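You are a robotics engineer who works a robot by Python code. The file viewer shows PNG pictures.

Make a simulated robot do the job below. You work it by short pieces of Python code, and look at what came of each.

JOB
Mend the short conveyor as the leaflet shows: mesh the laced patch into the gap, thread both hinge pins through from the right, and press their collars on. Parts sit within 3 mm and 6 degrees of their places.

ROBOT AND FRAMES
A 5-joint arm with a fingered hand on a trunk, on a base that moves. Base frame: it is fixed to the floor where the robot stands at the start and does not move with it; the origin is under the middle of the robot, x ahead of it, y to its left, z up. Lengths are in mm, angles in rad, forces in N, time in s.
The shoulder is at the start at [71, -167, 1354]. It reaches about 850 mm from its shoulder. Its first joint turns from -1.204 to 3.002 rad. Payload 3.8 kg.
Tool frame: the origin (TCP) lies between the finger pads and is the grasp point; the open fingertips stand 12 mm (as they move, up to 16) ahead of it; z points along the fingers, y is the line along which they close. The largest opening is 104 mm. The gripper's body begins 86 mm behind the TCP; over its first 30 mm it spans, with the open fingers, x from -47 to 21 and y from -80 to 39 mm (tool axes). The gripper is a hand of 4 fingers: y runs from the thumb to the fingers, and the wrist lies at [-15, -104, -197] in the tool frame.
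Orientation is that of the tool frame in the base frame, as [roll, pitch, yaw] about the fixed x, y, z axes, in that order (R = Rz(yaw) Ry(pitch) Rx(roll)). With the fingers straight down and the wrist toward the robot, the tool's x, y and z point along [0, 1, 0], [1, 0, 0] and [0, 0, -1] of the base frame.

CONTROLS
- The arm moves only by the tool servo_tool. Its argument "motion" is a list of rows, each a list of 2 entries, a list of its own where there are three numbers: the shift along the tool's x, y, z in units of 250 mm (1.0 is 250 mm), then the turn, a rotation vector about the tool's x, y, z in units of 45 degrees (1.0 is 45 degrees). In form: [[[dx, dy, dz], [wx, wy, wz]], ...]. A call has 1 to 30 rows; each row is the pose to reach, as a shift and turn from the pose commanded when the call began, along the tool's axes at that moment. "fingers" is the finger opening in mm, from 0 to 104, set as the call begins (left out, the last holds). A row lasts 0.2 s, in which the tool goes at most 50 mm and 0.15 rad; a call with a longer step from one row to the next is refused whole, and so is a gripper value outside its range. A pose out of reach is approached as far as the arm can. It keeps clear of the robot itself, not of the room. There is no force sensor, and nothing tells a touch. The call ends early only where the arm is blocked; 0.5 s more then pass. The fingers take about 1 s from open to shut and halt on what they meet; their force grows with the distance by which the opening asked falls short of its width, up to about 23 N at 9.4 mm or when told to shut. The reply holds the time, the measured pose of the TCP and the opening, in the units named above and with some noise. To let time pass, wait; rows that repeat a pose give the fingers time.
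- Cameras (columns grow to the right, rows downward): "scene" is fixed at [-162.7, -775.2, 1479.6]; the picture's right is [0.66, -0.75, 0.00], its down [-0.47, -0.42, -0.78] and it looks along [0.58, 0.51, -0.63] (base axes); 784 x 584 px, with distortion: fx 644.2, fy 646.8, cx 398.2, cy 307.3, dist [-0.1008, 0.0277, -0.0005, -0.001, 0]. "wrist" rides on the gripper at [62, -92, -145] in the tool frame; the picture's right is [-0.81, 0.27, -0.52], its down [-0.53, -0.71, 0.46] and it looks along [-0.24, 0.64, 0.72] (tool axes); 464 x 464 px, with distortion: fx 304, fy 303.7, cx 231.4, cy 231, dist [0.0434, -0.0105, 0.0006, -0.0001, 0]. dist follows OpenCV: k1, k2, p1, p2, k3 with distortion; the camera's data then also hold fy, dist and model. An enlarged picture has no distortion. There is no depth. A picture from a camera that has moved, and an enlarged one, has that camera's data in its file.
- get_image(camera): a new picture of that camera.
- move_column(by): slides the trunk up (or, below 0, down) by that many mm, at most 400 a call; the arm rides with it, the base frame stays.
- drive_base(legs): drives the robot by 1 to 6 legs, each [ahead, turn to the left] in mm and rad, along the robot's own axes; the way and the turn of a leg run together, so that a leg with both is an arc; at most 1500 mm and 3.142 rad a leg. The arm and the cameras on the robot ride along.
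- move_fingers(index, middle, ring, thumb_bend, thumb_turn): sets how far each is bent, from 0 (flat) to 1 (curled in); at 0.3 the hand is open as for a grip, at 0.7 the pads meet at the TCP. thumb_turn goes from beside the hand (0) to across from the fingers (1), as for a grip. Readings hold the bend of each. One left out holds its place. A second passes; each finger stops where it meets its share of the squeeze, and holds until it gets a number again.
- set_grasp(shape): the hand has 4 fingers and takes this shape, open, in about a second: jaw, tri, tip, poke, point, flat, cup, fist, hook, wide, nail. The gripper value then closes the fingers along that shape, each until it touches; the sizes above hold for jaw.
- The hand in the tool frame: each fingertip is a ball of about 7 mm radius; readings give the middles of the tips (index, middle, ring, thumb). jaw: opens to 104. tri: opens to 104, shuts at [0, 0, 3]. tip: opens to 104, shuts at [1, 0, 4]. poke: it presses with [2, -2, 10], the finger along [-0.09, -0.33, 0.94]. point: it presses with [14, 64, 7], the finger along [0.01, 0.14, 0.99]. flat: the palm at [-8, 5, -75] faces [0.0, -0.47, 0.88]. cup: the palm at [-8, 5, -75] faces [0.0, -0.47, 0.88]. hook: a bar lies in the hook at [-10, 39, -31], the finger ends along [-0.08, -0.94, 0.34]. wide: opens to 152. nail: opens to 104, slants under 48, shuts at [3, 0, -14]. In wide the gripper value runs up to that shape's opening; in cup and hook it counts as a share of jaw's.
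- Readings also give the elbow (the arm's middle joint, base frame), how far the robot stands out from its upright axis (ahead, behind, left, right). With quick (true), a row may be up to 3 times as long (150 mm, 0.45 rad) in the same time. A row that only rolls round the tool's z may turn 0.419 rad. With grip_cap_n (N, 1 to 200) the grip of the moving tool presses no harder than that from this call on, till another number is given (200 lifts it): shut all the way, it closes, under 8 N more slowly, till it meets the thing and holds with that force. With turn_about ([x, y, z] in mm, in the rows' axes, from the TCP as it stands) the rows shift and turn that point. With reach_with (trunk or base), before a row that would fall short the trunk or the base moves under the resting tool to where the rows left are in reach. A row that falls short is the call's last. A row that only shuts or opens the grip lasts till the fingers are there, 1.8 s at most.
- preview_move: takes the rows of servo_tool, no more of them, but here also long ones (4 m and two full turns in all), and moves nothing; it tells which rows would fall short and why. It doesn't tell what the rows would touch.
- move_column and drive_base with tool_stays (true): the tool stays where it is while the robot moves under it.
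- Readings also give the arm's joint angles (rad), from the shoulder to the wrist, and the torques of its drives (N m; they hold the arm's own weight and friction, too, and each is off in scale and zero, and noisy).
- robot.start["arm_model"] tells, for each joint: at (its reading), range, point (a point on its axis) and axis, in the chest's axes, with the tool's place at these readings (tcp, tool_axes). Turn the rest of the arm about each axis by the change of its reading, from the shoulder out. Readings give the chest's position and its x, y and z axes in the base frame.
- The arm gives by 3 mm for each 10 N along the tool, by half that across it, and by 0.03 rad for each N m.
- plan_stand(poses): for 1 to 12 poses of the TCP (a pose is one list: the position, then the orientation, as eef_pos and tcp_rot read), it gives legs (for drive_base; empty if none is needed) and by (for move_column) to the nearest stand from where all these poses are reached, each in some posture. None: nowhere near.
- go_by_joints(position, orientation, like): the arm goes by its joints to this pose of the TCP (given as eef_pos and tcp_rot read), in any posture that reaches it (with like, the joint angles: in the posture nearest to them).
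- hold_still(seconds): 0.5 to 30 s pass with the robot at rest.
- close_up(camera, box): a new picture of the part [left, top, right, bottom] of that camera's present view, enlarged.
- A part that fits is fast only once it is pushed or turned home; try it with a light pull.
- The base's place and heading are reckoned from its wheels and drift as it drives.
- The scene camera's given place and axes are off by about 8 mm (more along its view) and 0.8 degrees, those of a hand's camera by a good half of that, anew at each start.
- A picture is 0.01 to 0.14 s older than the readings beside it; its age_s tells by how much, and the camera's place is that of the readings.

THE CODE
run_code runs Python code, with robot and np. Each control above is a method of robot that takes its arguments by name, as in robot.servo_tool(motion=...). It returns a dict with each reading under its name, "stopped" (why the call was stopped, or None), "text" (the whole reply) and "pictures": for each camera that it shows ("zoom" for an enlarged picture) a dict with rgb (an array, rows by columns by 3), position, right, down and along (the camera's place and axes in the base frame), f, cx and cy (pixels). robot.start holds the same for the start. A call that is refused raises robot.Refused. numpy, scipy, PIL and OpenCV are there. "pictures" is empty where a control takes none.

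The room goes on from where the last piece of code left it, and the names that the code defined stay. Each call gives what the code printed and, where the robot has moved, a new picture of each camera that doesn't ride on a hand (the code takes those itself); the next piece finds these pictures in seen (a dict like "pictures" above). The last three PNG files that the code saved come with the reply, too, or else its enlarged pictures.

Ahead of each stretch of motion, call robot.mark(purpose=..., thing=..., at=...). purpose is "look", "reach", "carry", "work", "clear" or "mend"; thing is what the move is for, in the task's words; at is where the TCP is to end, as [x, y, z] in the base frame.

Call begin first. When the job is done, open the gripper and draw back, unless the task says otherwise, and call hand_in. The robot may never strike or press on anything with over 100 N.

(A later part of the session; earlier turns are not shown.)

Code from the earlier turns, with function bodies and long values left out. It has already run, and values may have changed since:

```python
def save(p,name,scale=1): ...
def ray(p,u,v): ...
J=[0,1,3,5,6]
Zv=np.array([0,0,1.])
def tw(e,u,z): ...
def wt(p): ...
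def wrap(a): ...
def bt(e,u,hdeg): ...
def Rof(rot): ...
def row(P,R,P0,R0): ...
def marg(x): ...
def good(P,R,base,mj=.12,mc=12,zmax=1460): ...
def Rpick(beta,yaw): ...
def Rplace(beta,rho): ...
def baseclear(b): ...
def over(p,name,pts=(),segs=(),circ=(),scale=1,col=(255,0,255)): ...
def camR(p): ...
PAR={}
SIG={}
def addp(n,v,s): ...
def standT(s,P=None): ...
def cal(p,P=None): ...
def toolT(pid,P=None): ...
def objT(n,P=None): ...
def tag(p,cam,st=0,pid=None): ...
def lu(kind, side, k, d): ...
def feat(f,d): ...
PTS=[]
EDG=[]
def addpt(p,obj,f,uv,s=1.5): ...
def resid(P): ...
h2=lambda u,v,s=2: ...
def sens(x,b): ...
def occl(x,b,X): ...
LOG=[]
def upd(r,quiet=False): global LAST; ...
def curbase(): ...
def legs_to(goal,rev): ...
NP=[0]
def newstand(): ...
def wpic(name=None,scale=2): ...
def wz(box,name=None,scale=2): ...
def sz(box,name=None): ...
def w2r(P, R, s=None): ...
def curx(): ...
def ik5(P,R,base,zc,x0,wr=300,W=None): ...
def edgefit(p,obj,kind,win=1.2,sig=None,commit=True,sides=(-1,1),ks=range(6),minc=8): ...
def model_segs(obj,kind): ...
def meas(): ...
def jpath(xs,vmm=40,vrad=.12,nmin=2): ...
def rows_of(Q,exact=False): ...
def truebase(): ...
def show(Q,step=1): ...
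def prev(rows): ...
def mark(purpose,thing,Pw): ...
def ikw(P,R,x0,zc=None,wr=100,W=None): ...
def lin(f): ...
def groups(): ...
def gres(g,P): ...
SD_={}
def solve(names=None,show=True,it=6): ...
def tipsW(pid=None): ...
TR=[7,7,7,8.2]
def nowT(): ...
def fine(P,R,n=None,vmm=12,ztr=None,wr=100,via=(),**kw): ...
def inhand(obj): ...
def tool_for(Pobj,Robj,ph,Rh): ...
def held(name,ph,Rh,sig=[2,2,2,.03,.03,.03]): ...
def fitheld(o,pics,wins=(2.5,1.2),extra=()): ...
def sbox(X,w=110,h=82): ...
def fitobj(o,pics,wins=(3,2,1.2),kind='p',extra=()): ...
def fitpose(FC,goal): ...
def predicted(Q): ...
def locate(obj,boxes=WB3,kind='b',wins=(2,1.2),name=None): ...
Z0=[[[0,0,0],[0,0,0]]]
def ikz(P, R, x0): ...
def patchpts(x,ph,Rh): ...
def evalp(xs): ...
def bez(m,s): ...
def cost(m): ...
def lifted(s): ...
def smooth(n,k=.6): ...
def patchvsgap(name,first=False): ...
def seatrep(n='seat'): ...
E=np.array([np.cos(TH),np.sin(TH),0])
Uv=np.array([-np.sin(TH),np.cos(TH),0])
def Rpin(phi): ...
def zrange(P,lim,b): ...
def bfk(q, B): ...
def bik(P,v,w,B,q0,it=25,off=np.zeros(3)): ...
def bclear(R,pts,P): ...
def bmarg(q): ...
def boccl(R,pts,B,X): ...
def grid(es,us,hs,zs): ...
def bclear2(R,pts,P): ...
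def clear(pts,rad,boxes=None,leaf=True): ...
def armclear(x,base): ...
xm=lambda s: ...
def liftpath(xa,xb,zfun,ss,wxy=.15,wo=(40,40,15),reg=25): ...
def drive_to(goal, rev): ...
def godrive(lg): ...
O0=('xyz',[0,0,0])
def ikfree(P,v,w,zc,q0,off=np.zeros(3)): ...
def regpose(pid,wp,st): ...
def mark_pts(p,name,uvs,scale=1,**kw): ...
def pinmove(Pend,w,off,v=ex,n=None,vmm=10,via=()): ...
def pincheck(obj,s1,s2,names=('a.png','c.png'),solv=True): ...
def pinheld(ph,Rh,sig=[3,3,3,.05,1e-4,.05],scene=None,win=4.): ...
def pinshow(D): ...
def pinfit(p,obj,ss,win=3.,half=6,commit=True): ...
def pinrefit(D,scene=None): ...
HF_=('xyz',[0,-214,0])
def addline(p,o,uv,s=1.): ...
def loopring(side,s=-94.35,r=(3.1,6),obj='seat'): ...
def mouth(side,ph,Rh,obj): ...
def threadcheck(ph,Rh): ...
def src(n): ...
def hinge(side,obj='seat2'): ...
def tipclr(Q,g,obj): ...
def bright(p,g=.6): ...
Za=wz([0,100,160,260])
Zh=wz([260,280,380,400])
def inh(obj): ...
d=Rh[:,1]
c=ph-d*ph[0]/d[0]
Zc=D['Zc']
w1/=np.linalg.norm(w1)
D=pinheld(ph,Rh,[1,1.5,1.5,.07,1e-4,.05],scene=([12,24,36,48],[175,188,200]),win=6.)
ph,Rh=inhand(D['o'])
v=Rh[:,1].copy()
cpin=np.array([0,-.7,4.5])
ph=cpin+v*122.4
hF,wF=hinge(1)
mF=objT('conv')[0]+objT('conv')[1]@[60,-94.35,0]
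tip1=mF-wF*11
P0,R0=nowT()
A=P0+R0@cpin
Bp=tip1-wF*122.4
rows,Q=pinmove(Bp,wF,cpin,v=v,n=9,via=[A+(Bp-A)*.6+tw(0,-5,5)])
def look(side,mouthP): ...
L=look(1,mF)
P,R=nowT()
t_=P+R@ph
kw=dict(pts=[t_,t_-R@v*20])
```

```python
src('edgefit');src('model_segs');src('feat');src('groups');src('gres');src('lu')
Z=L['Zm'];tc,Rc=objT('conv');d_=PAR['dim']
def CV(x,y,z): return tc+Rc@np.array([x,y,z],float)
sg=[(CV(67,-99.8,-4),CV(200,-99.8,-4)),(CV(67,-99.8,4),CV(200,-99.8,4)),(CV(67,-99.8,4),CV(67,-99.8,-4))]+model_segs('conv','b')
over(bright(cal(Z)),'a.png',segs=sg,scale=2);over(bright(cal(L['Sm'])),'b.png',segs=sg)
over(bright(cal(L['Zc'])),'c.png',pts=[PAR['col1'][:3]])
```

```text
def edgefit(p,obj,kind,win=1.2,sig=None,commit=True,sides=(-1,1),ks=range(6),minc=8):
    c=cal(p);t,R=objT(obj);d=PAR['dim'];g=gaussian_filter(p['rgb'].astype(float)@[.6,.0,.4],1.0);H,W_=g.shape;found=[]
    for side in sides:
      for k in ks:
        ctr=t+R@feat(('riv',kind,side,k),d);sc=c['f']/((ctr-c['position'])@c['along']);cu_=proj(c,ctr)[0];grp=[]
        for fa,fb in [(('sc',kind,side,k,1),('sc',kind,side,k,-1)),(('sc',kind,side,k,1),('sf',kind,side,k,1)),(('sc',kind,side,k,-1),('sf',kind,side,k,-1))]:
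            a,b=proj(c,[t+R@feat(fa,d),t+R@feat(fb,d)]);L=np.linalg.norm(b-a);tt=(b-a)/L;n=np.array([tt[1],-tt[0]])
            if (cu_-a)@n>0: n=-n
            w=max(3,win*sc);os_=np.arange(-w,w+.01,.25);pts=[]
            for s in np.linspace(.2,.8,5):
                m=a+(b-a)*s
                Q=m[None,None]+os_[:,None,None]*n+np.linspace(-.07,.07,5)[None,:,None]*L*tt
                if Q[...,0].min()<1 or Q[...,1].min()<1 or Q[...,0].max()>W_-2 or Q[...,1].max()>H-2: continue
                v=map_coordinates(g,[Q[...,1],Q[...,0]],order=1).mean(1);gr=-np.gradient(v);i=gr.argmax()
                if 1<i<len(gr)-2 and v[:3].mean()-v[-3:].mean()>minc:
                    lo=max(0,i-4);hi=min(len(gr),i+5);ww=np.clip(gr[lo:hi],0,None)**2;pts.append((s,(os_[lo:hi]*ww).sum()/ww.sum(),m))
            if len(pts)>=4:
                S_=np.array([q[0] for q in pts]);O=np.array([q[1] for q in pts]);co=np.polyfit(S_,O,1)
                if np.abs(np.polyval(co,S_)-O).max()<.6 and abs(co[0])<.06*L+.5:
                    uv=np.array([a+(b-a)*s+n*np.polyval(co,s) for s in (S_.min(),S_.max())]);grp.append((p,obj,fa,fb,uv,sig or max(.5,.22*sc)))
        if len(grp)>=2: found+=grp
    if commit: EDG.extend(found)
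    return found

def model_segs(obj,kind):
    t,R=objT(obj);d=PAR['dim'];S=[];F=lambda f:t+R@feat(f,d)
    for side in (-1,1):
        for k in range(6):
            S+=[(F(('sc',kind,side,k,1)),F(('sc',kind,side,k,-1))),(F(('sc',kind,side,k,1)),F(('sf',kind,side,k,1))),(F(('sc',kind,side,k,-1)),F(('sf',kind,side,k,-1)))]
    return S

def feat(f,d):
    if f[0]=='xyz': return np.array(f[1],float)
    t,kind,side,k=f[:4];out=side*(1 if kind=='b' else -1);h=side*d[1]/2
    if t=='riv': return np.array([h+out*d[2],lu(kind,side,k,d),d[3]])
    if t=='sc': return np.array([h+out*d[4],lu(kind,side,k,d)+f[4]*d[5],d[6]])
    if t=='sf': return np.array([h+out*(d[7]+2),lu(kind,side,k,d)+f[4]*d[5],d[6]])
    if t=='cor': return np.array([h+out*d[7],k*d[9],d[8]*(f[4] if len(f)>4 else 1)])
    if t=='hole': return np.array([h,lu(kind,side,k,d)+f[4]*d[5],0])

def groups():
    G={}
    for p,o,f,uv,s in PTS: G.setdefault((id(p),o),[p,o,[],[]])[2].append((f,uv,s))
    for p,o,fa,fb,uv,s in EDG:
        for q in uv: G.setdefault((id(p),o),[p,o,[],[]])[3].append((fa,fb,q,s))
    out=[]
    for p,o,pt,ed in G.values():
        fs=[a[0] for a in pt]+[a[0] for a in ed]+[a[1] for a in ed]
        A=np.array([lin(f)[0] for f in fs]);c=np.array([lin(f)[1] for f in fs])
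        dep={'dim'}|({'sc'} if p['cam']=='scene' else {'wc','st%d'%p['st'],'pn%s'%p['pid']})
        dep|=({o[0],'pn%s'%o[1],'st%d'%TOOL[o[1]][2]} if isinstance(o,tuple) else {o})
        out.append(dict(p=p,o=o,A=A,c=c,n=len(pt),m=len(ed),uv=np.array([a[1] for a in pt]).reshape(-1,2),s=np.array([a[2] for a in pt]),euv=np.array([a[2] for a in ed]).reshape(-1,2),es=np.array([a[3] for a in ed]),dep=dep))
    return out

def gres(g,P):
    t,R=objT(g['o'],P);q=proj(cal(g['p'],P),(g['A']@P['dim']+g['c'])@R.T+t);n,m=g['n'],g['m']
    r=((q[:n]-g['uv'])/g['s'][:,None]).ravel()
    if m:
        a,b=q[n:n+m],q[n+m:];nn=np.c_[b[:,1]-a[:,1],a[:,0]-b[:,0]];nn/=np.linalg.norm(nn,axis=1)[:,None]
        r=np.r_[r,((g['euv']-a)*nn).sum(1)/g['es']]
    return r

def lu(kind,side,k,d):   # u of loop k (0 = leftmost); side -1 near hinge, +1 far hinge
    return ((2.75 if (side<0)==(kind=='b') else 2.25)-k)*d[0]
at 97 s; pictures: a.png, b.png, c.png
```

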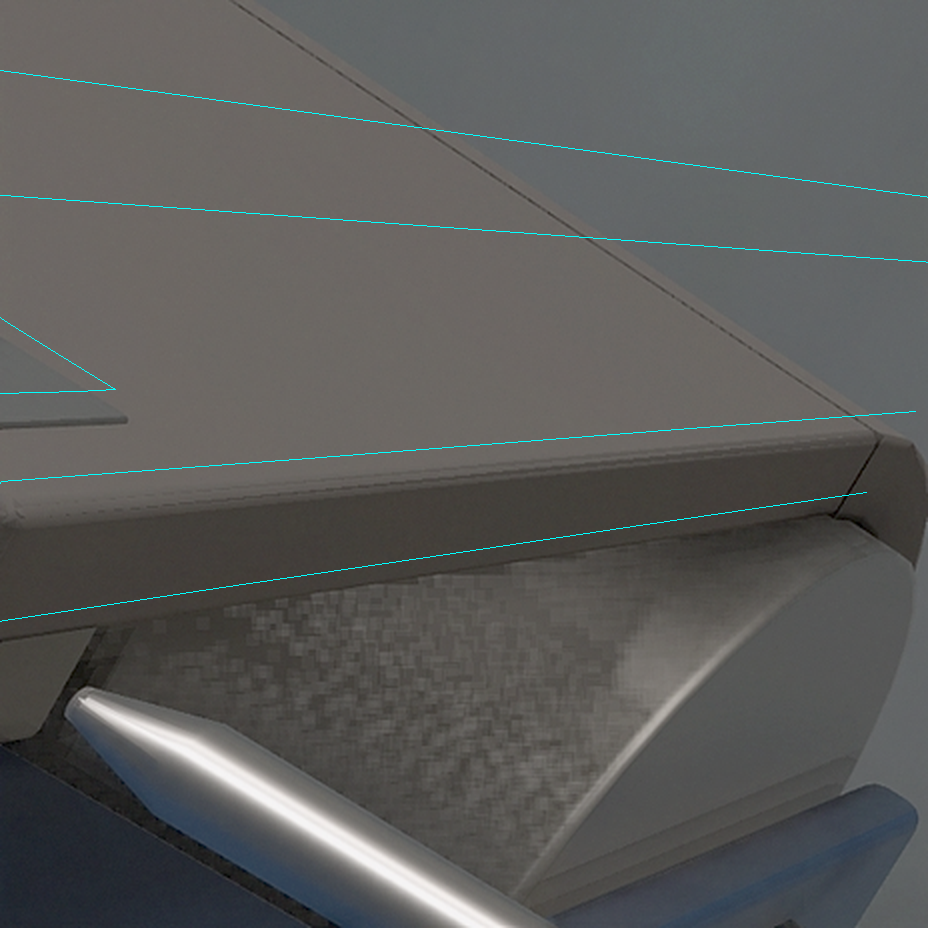

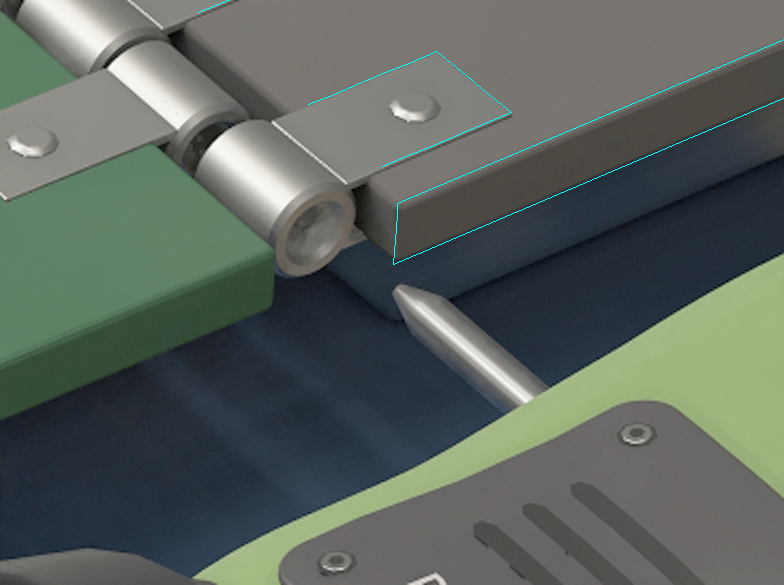

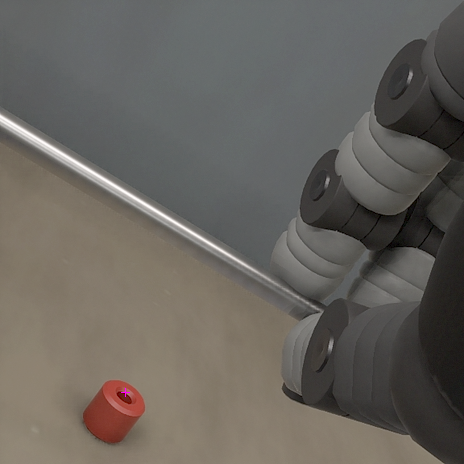

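```python
def XYZ(*a): return ('xyz',list(map(float,a)))
def loosen(pid,r=.003,t=1.): SIG['pn%d'%pid][:]=[r]*3+[t]*3
pid=L['pid'];loosen(pid);Z=L['Zm']
addpt(Z,'conv',('sc','b',1,5,-1),h2(127,417),1.);addpt(Z,'conv',('cor','b',1,-1),h2(12,512),3.)
print(feat(('sc','b',1,5,-1),PAR['dim']),feat(('cor','b',1,-1),PAR['dim']))
EDG.append((Z,'conv',XYZ(67,-99.6,-3.7),XYZ(200,-99.6,-3.7),np.array([h2(20,636),h2(420,576),h2(800,520)]),1.5))
EDG.append((Z,'conv',XYZ(67,-99.6,3.7),XYZ(200,-99.6,3.7),np.array([h2(100,510),h2(450,474),h2(800,440)]),2.5))
addpt(L['Zc'],'col1',O0,(124.,395.5),1.5)
solve(['pn%d'%pid],show=['pn%d'%pid])
def fitpin(L,ph,Rh,tipW=None,tipS=None,sS=(8,12,16),sW=(12,25,35,45,55),sB=(175,188,200),win=3.,pinch=(-.7,4.3)):
    pid=L['pid'];n='p%d'%pid;o=held(n,ph,Rh,[1.5,2,3,1e-4,.03,.02]);L['o']=o
    PTS[:]=[a for a in PTS if a[1]!=o]
    if tipW is not None: addpt(L['Zm'],o,O0,tipW,1.)
    if tipS is not None: addpt(L['Sm'],o,O0,tipS,1.5)
    solve([n],show=False)
    for w in (win,1.):
        L['e']=[pinfit(L['Za'],o,sW,w),pinfit(L['Zc'],o,[68,78,88,98],w),pinfit(L['Zh'],o,[200],w),pinfit(L['Sm'],o,sS,w,half=2),pinfit(L['Sb'],o,sB,w)];print()
        solve([n,'pn%d'%pid],show=False)
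    return report(L)
def report(L):
    o=L['o'];t_,R_=objT(o);side=L['side'];ob='conv' if side>0 else SEAT[0];to,Ro=objT(ob);m=to+Ro@[side*60,-94.35,0];h,w=hinge(side,SEAT[0])
    print('tip-mouth(e,u,z)',wt(t_-m).round(2),'dir',wt(R_[:,1]).round(4),'axis',wt(w).round(4),'sd',SD_[o[0]][:3].round(2));return inh(o)
SEAT=['seat2']
Rh0=Rh.copy();ph1,Rh1=fitpin(L,ph,Rh0,tipW=h2(78,702),tipS=(400.5,291))
def showL(L):
    t_,R_=objT(L['o']);kw=dict(pts=[t_,t_-R_[:,1]*214,t_-R_[:,1]*229.3]);ob='conv' if L['side']>0 else SEAT[0]
    mark_pts(bright(L['Zm']),'a.png',[],1.5,segs=sg+loopring(L['side'],obj=ob)+[(t_,t_-R_[:,1]*30)],**kw);mark_pts(bright(L['Sm']),'b.png',[a[1] for a in L['e'][3]],segs=loopring(L['side'],obj=ob),**kw);mark_pts(L['Sb'],'c.png',[a[1] for a in L['e'][4]],**kw)
sg=sg[:3]+[s_ for s_ in model_segs('conv','b')[-3:]];showL(L);print(PAR['pn%d'%pid])
```

```text
[ 85.93  -94.436   4.423] [ 67.059 -99.795   3.99 ]
rms 0.53 n 12 max 1.0
pn42 [-0.0019, -0.0016, 0.0014, -0.6341, 0.6555, 0.8688] +- [0.002, 0.002, 0.002, 0.649, 0.433, 0.445]
12:-0.3 25:-0.3 35:-0.4 45:-0.3 55:-0.4 | 68:-0.0 78:-0.1 88:-0.2 98:-0.6 | 200:-0.3 | 8:0.2 12:0.2 16:0.1 | 175:0.3 188:0.2 200:0.2 | 
12:-0.2 25:-0.1 35:-0.2 45:-0.2 55:-0.2 | 68:0.2 78:0.3 88:0.1 98:-0.3 | 200:0.1 | 8:0.1 12:0.1 16:0.1 | 175:-0.2 188:-0.1 200:-0.0 | 
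tip-mouth(e,u,z) [  1.98 -12.95  -0.28] dir [0.006 1.    0.003] axis [0.004 1.    0.   ] sd [0.26 0.33 0.56]
in hand dir [ 0.999 -0.009 -0.036] at x=0 [ 0.   -0.6   5.15] s 123.0
[-0.002 -0.002  0.001 -0.558  0.673  0.868]
at 97 s; pictures: a.png, b.png, c.png
```

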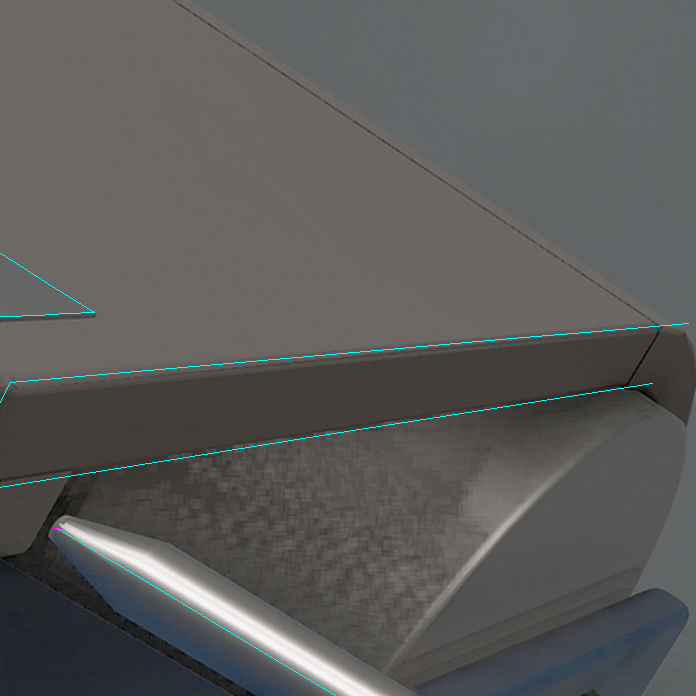

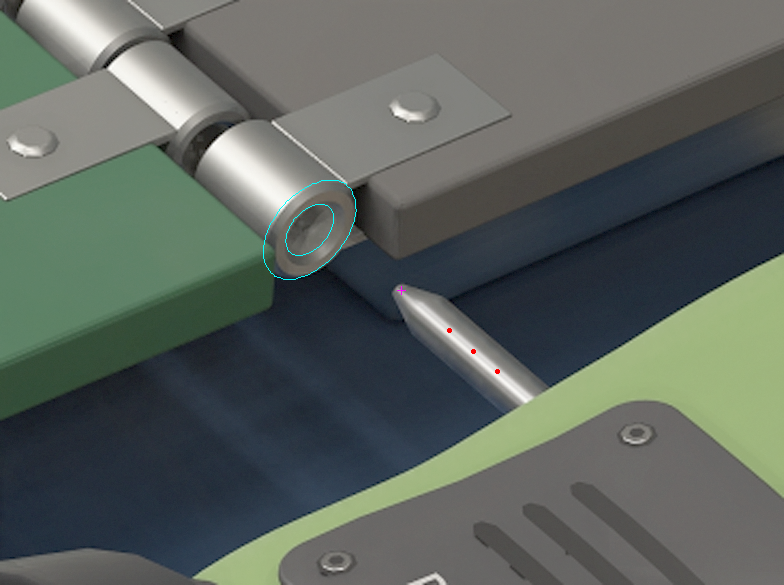

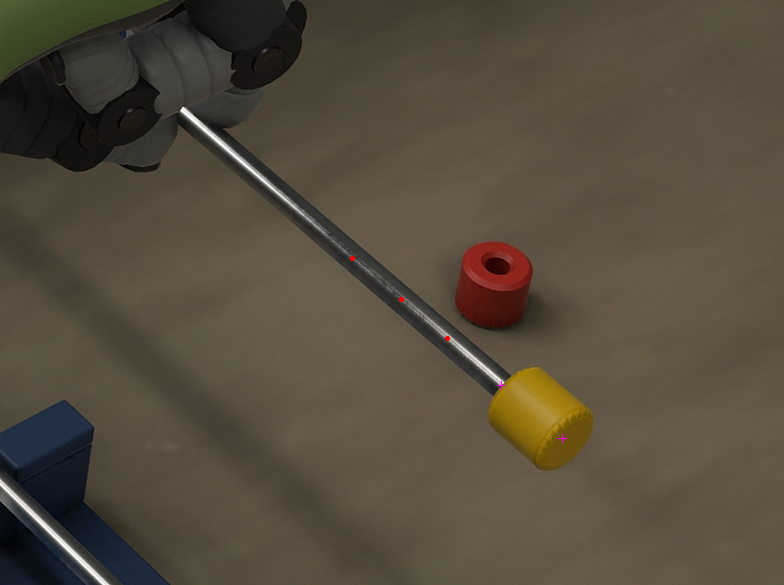

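```python
def step(L,depth,n=3,lat=np.zeros(3),w=None,gain=1.):
    ph,Rh=inhand(L['o']);side=L['side'];ob='conv' if side>0 else SEAT[0];to,Ro=objT(ob);m=to+Ro@[side*60,-94.35,0]
    w=objT('conv')[1][:,1] if w is None else w
    rows,Q=pinmove(m+w*depth+lat,w,ph,v=Rh[:,1],n=n);P0,_=meas();r=upd(robot.servo_tool(motion=rows),True);print('t',r['time_s'],r['stopped'],'moved',wt(meas()[0]-P0).round(1),'gap',r['finger_gap'],[r['fingertips'][i] for i in (0,1,3)],r['joint torques'])
    L2=look(side,m);P,R=nowT();t_=P+R@ph;kw=dict(pts=[t_,t_-R@Rh[:,1]*20]);L2['ph']=ph;L2['Rh']=Rh
    over(bright(cal(L2['Zm'])),'a.png',segs=loopring(side,obj=ob)+sg,scale=2,**kw);over(bright(cal(L2['Sm'])),'b.png',segs=loopring(side,obj=ob),**kw);over(bright(cal(L2['Zc'])),'c.png',circ=list(zip(tipsW(),TR)),segs=[(t_,t_-R@Rh[:,1]*229)],scale=1.5);return L2
mark('work','first hinge pin',hF-Uv*121)
L=step(L,-2)
```

```text
n 3 end [  -0.12    0.49    1.61   -0.21    0.48 1337.2 ] marg 0.89 z [ 0.61 -0.03 -0.79]
t 97.9 None moved [-1.7 12.2 -0.7] gap 0.1 [[7.9, 6.9, 3.5], [-8.1, 6.5, 3.7], [0.2, -8.2, 3.0]] [3.66, 6.39, 0.16, 6.6, 0.01, 0.74, 0.06]
at 98 s; pictures: scene, a.png, b.png, c.png
```

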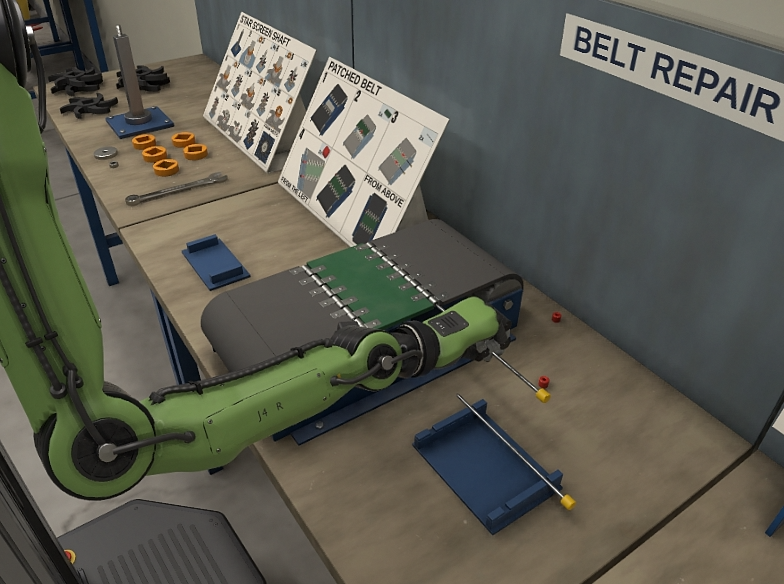

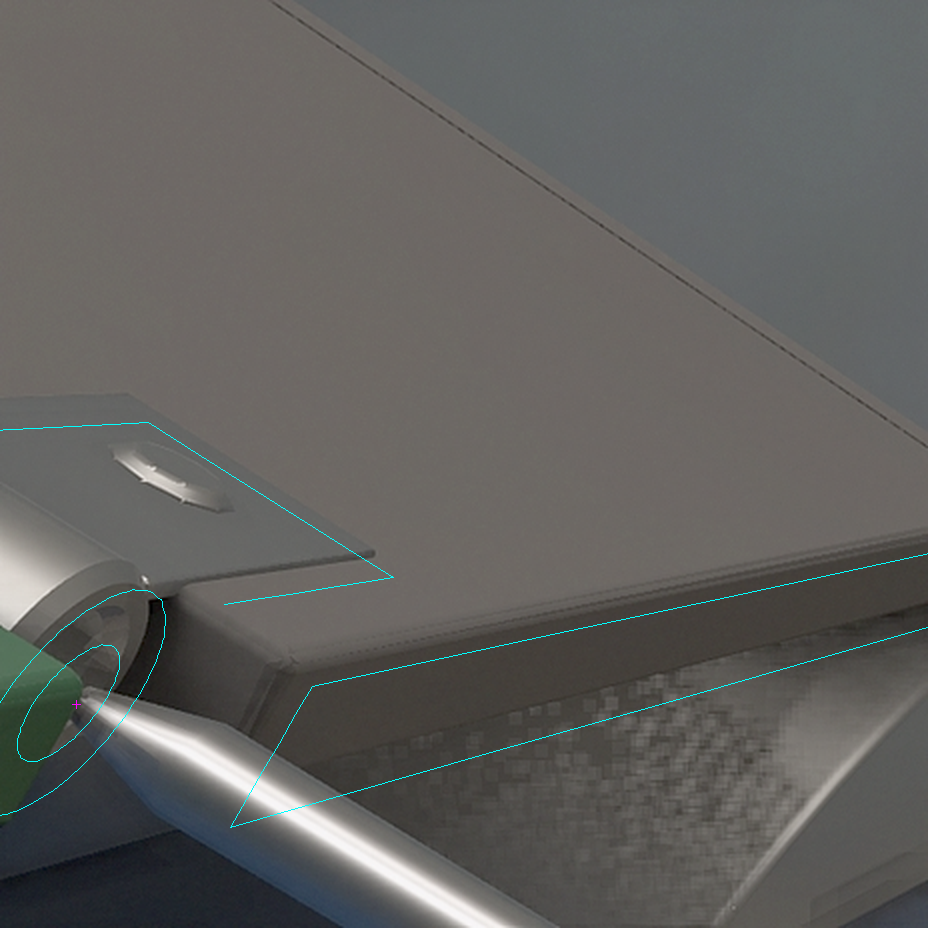

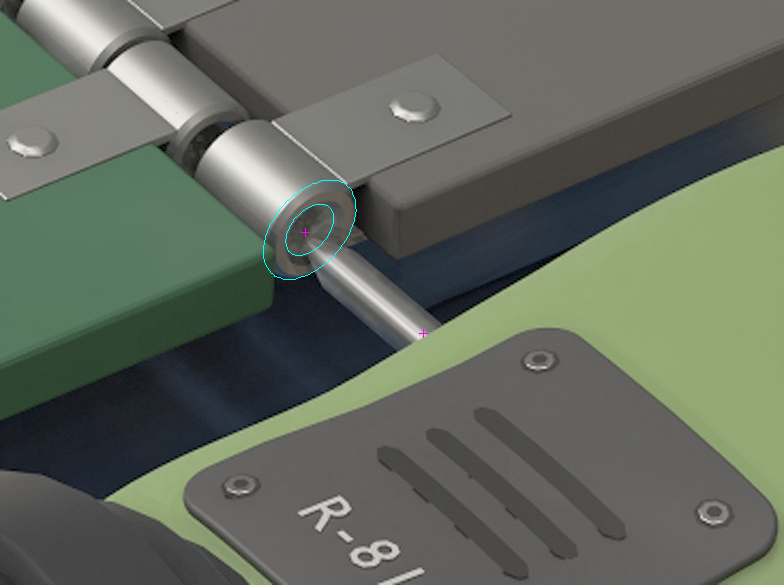

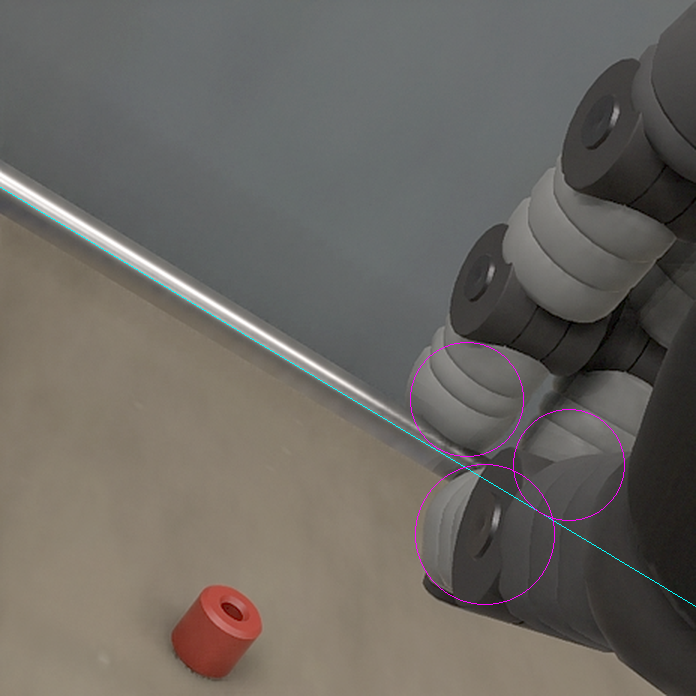

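```python
pid=L['pid'];loosen(pid,.004,1.);Z=L['Zm']
addpt(Z,'conv',('sc','b',1,5,-1),h2(375,551),1.);addpt(Z,'conv',('sc','b',1,5,1),h2(128,393),1.5);addpt(Z,'conv',('cor','b',1,-1),h2(291,659),2.)
addpt(L['Zc'],'col1',O0,h2(231.5,609,1.5),1.5)
solve(['pn%d'%pid],show=['pn%d'%pid])
ph1,Rh1=fitpin(L,L['ph'],L['Rh'],tipW=h2(78,702),tipS=None,sS=(9,13,17),win=1.5)
showL(L)
```

```text
rms 0.27 n 8 max 0.6
pn43 [-0.0046, 0.0015, -0.0024, -0.3072, -0.5805, -0.3405] +- [0.002, 0.003, 0.003, 0.698, 0.51, 0.528]
12:-0.3 25:-0.2 35:-0.2 45:-0.3 55:-0.3 | 68:0.2 78:-0.1 88:-0.1 98:-0.2 | 200:-0.1 | 9:0.0 13:-0.0 17:0.1 | 175:0.4 188:0.4 200:0.2 | 
12:-0.3 25:-0.2 35:-0.1 45:-0.2 55:-0.2 | 68:0.3 78:0.1 88:0.0 98:-0.0 | 200:0.1 | 9:-0.0 13:-0.0 17:-0.0 | 175:0.0 188:0.1 200:-0.1 | 
tip-mouth(e,u,z) [-1.05 -1.95 -0.09] dir [-0.     1.    -0.002] axis [0.004 1.    0.   ] sd [0.29 0.38 0.65]
in hand dir [ 0.999 -0.011 -0.039] at x=0 [ 0.   -0.32  5.61] s 123.1
at 98 s; pictures: a.png, b.png, c.png
```

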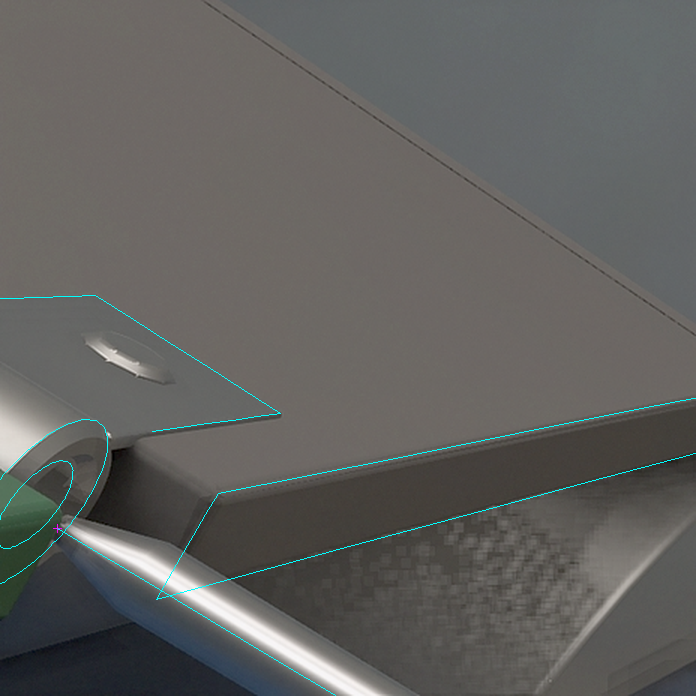

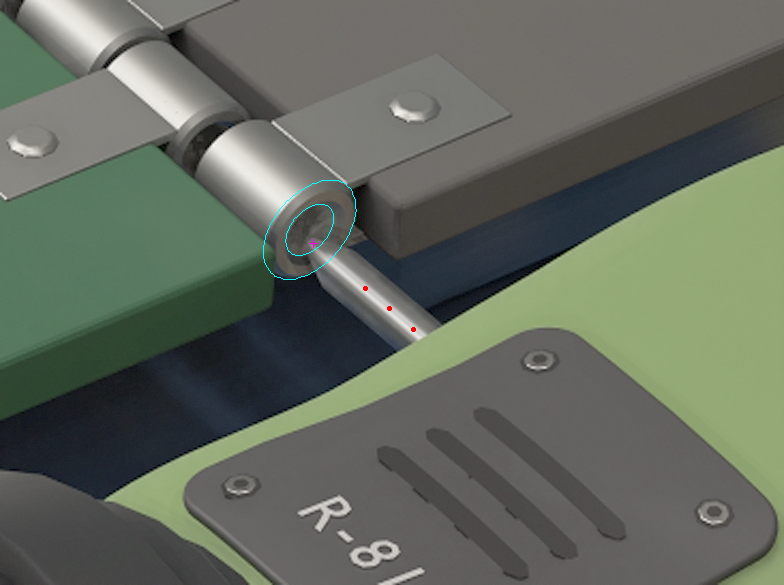

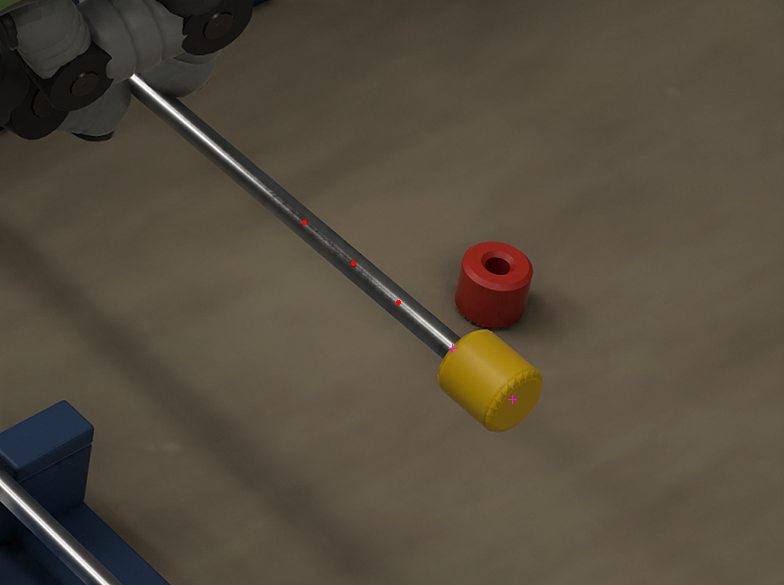

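```python
L=step(L,5,n=3,lat=tw(-.2,0,0))
```

```text
n 3 end [  -0.12    0.47    1.63   -0.23    0.47 1337.2 ] marg 0.87 z [ 0.6  -0.03 -0.8 ]
t 99.0 None moved [1.1 5.8 1.7] gap 0.1 [[7.9, 6.9, 3.5], [-7.8, 7.5, 4.3], [-1.0, -7.9, 3.0]] [3.86, 5.9, 0.18, 6.75, 0.03, 0.75, 0.11]
at 99 s; pictures: scene, a.png, b.png, c.png
```

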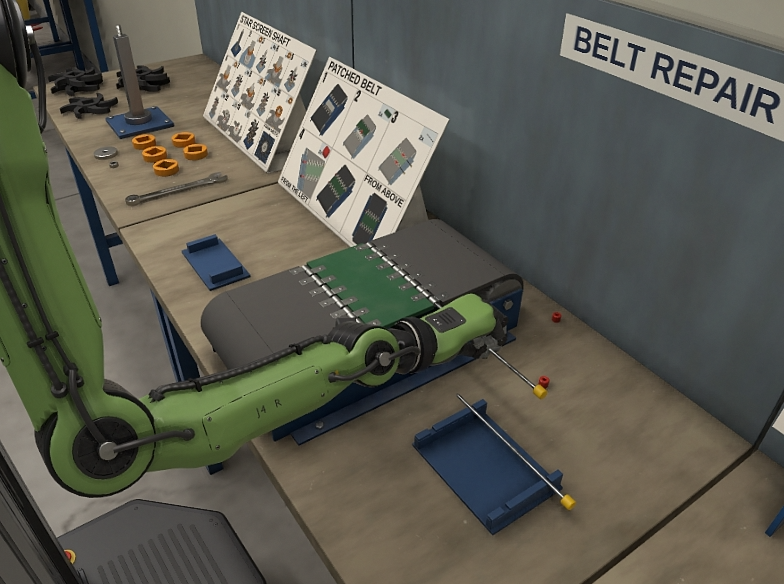

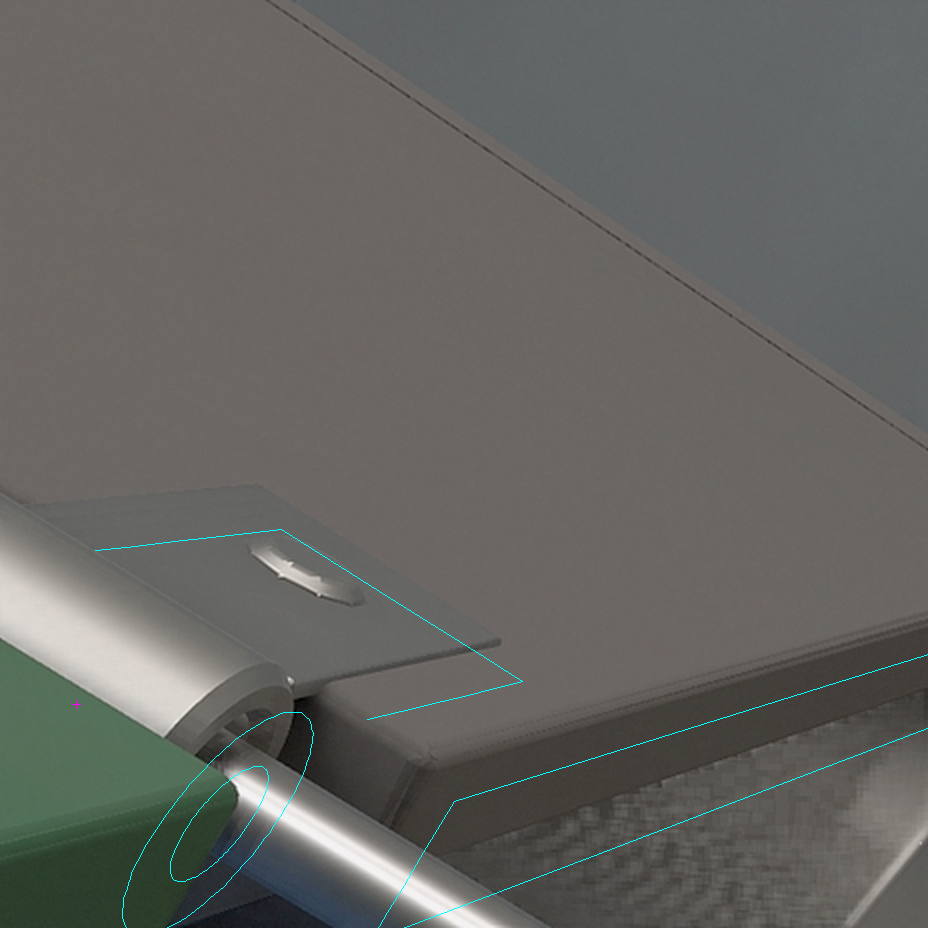

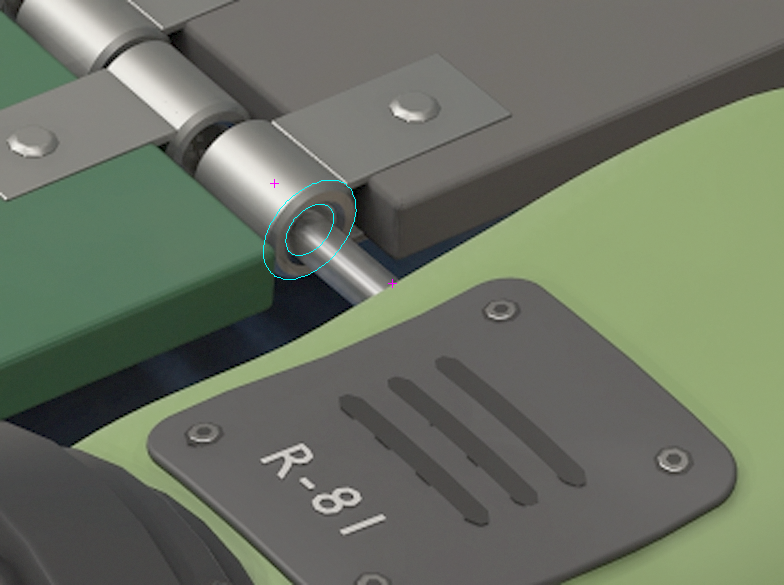

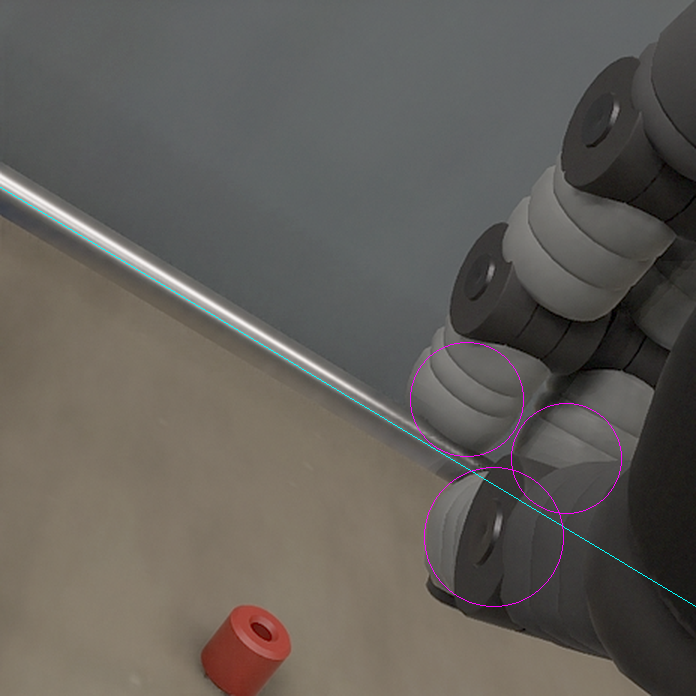

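```python
Lp=L
def headc(p):
    a=p['rgb'].astype(float);m=(a[...,0]>70)&(a[...,2]<.45*a[...,0])&(a[...,1]>.55*a[...,0])&(a[...,1]<.92*a[...,0])
    from scipy.ndimage import label,binary_fill_holes,binary_opening
    lb,n=label(binary_opening(m,iterations=2));
    if n==0: return None
    k=np.argmax(np.bincount(lb.ravel())[1:])+1;m=binary_fill_holes(lb==k);y,x=np.nonzero(m);return np.array([x.mean(),y.mean()]),m.sum()
prevL=[e[0] for e in EDG if e[1]==('p43',43)]
ps={id(p):p for p in prevL}.values()
for p in ps: print(p['cam'],p['rgb'].shape,p['f'],headc(p))
print(headc(L['Zh']),headc(L['Sb']))
Zx=wz([0,140,60,200]);Sx=sz(sbox(mF,24,18))
save(bright(Zx),'a.png',1.5);save(bright(Sx),'b.png');save(L['Zh'],'c.png')
```

```text
wrist (464, 464, 3) 887.8 None
wrist (464, 464, 3) 944.4 None
wrist (464, 464, 3) 1424.1 (array([369.505, 365.78 ]), np.int64(10553))
scene (585, 784, 3) 9224.6 None
scene (585, 784, 3) 4498.0 (array([489.783, 379.958]), np.int64(7172))
(array([371.736, 366.561]), np.int64(10629)) (array([467.105, 352.781]), np.int64(7084))
at 99 s; pictures: a.png, b.png, c.png
```

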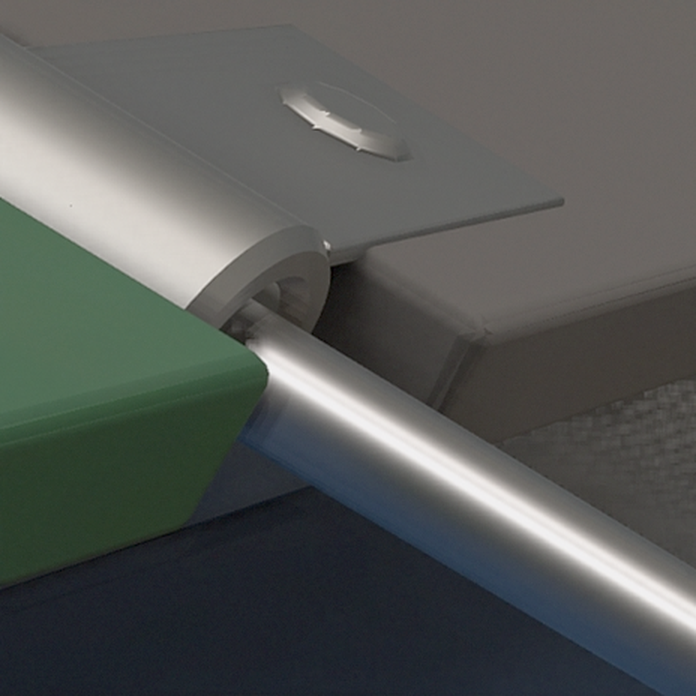

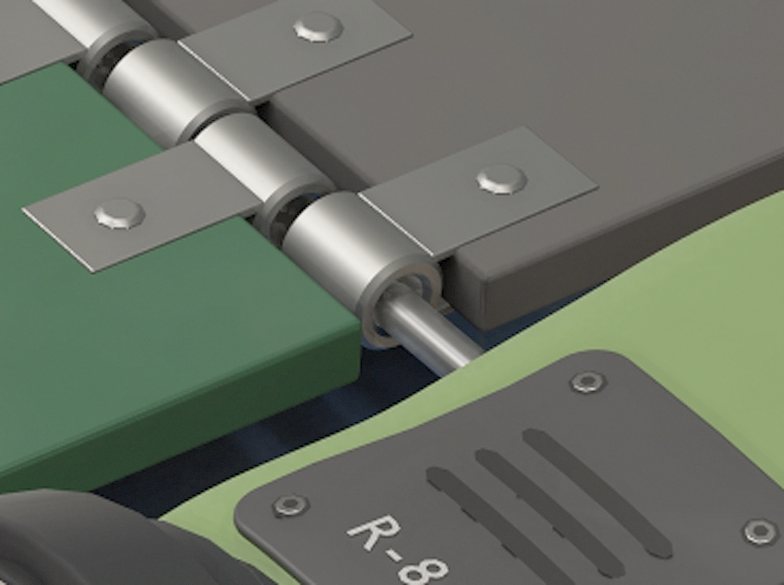

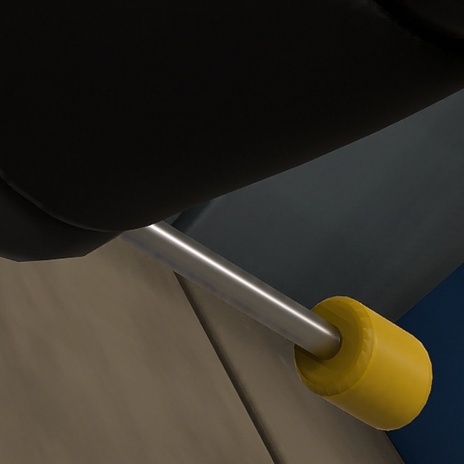

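```python
def lever(dirw,off=np.zeros(3)):
    x=curx();p,R,pts,axs=bfk(x[None,:5],np.array([[*truebase(),x[5]]]));X=p[0]+R[0]@off
    return np.cross(axs[0],X-pts[0])@dirw/1000
print('Nm per N pushing +u',lever(Uv).round(3),'+e',lever(E).round(3),'+z',lever(Zv).round(3))
r_=robot.get_image(camera='wrist');print([k for k in r_.keys()]);print(r_['text'][:600])
for l in LOG[-6:]: print(np.array(l['joint torques'])[J],np.array(l['joint angles'])[J])
```

```text
Nm per N pushing +u [ 0.022 -0.383  0.232  0.101  0.035] +e [0.444 0.038 0.118 0.08  0.005] +z [0.478 0.162 0.431 0.181 0.014]
['stopped', 'text', 'taken', 'pictures']
taken
[1.54 5.92 4.87 0.79 0.  ] [-0.358  0.527  1.412  0.365  0.843]
[ 0.55  5.72  4.51  0.52 -0.02] [-0.358  0.529  1.414  0.365  0.845]
[1.34 6.98 5.28 0.67 0.01] [-0.394  0.656  1.621  0.056  0.812]
[3.82 6.16 6.21 0.71 0.05] [-0.117  0.51   1.585 -0.187  0.51 ]
[3.66 6.39 6.6  0.74 0.06] [-0.124  0.49   1.618 -0.216  0.483]
[3.86 5.9  6.75 0.75 0.11] [-0.119  0.471  1.625 -0.229  0.464]
at 99 s; pictures: none, as the robot has not moved
```

```python
HW0=np.array([369.505,365.78])
def headS(p):
    """head centre along the hinge-parallel line nearest to its ray"""
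    c=headc(p)[0];o,d=ray(cal(p),*c);return o,d
def feed(L,d,n=2,lat=np.zeros(3),w=None,pics=True):
    """shift the hand by d along the hinge (and lat), keeping the pin's direction"""
    side=L['side'];ph,Rh=L['ph'],L['Rh'];P,R=nowT();v=Rh[:,1];cp=ph-v*ph[0]/v[0];wv=objT('conv')[1][:,1]
    rows,Q=pinmove(P+R@cp+wv*d+lat,R@v if w is None else w,cp,v=v,n=n);P0,_=meas();r=upd(robot.servo_tool(motion=rows),True)
    print('t',r['time_s'],r['stopped'],'moved',wt(meas()[0]-P0).round(1),'gap',r['finger_gap'],[r['fingertips'][i] for i in (0,1,3)],np.array(r['joint torques'])[J])
    m=hinge(side,SEAT[0])[0]-wv*94.35;L2=look(side,m);L2['ph']=ph;L2['Rh']=Rh;L2['Sb']=sz(sbox(m-wv*(200-L.get('depth',0)-d),110,82));state(L2,pics);return L2
def state(L,pics=True):
    side=L['side'];h,w=hinge(side,SEAT[0]);wv=objT('conv')[1][:,1];m=h-wv*94.35
    o,d=headS(L['Sb']);X=o+d*(m[2]-o[2])/d[2];L['depth']=(X-m)@wv+222
    hc=headc(L['Zh']);print('head in scene: depth %.1f, side offset at hinge height %.1f'%(L['depth'],wt(X-m)[0]),'| head in hand px',None if hc is None else (hc[0]-HW0).round(1))
    if pics:
        Zx=wz([0,110,110,220]);save(bright(Zx),'a.png',1.5);save(bright(L['Sm']),'b.png');save(bright(L['Zc']),'c.png',1.5)
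state(L,False)
L=feed(L,4)
```

```text
head in scene: depth 3.4, side offset at hinge height 0.9 | head in hand px [2.2 0.8]
n 2 end [  -0.12    0.46    1.63   -0.24    0.45 1337.2 ] marg 0.86 z [ 0.6  -0.03 -0.8 ]
t 99.9 None moved [ 0.4  5.  -0.1] gap 0.1 [[7.9, 6.9, 3.5], [-7.8, 7.5, 4.3], [-1.4, -8.3, 2.4]] [3.66 5.99 6.83 0.71 0.11]
head in scene: depth 7.6, side offset at hinge height 1.5 | head in hand px [ 3.3 -1.2]
at 100 s; pictures: scene, a.png, b.png, c.png
```

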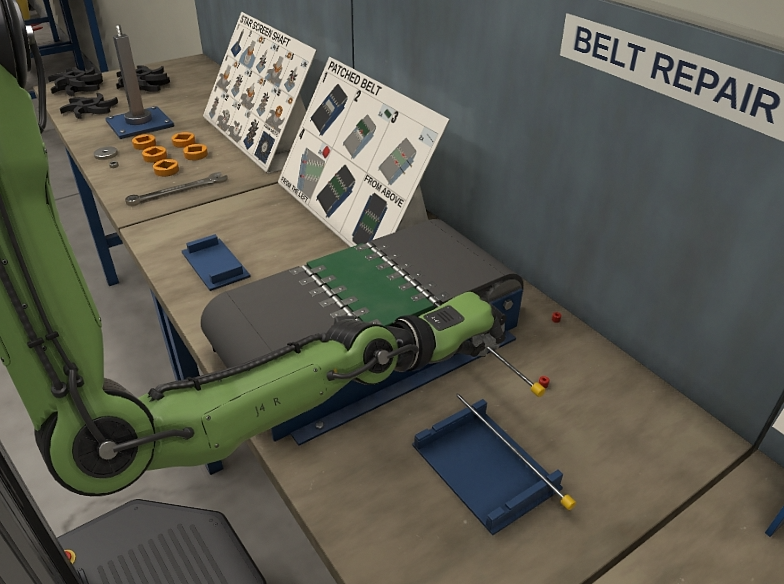

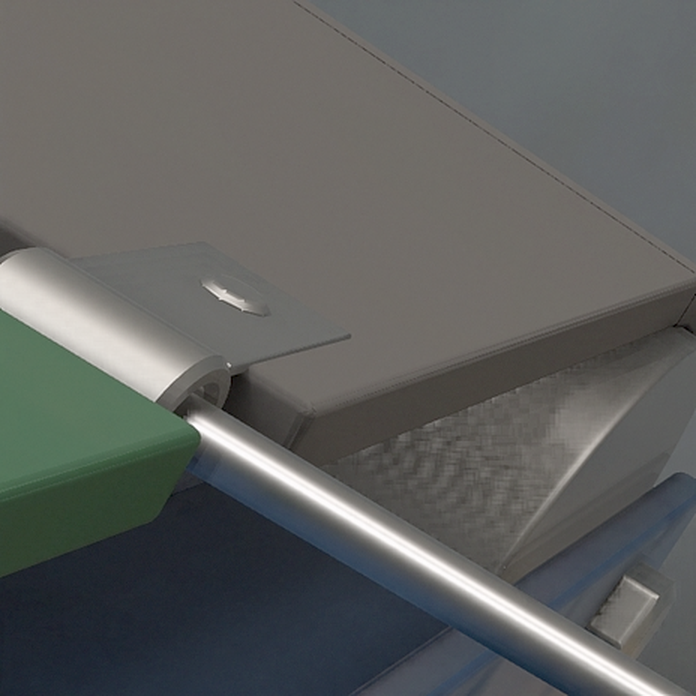

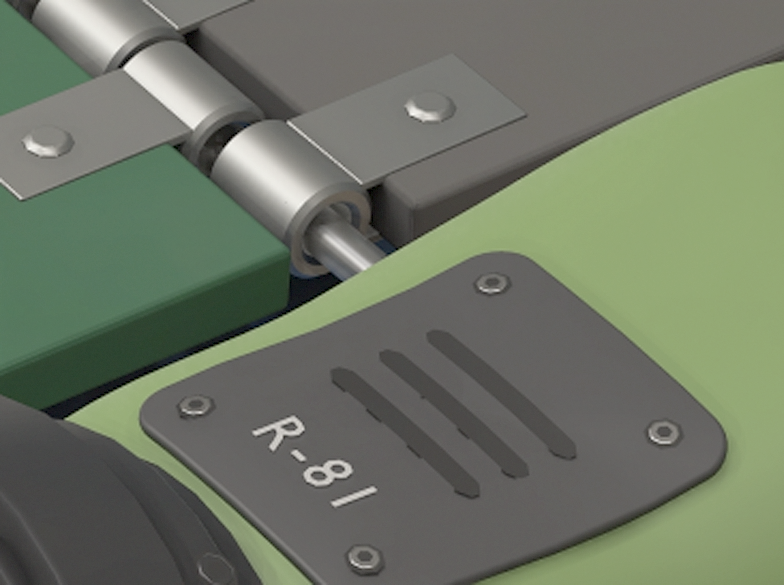

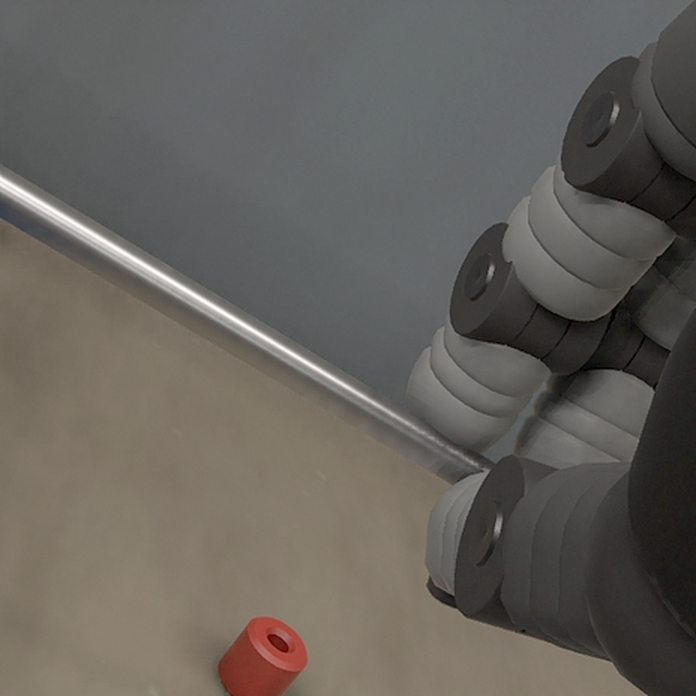

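```python
L=feed(L,12,n=3,lat=tw(-.4,0,-.3))
```

```text
n 3 end [  -0.11    0.43    1.65   -0.27    0.43 1337.2 ] marg 0.83 z [ 0.6  -0.03 -0.8 ]
t 100.8 None moved [ 0.3 11.1 -0.8] gap 0.2 [[7.9, 6.9, 3.5], [-7.8, 7.5, 4.3], [-0.6, -7.5, 3.9]] [4.25 5.16 6.86 0.72 0.04]
head in scene: depth 18.5, side offset at hinge height -1.3 | head in hand px [3.6 3.3]
at 101 s; pictures: scene, a.png, b.png, c.png
```

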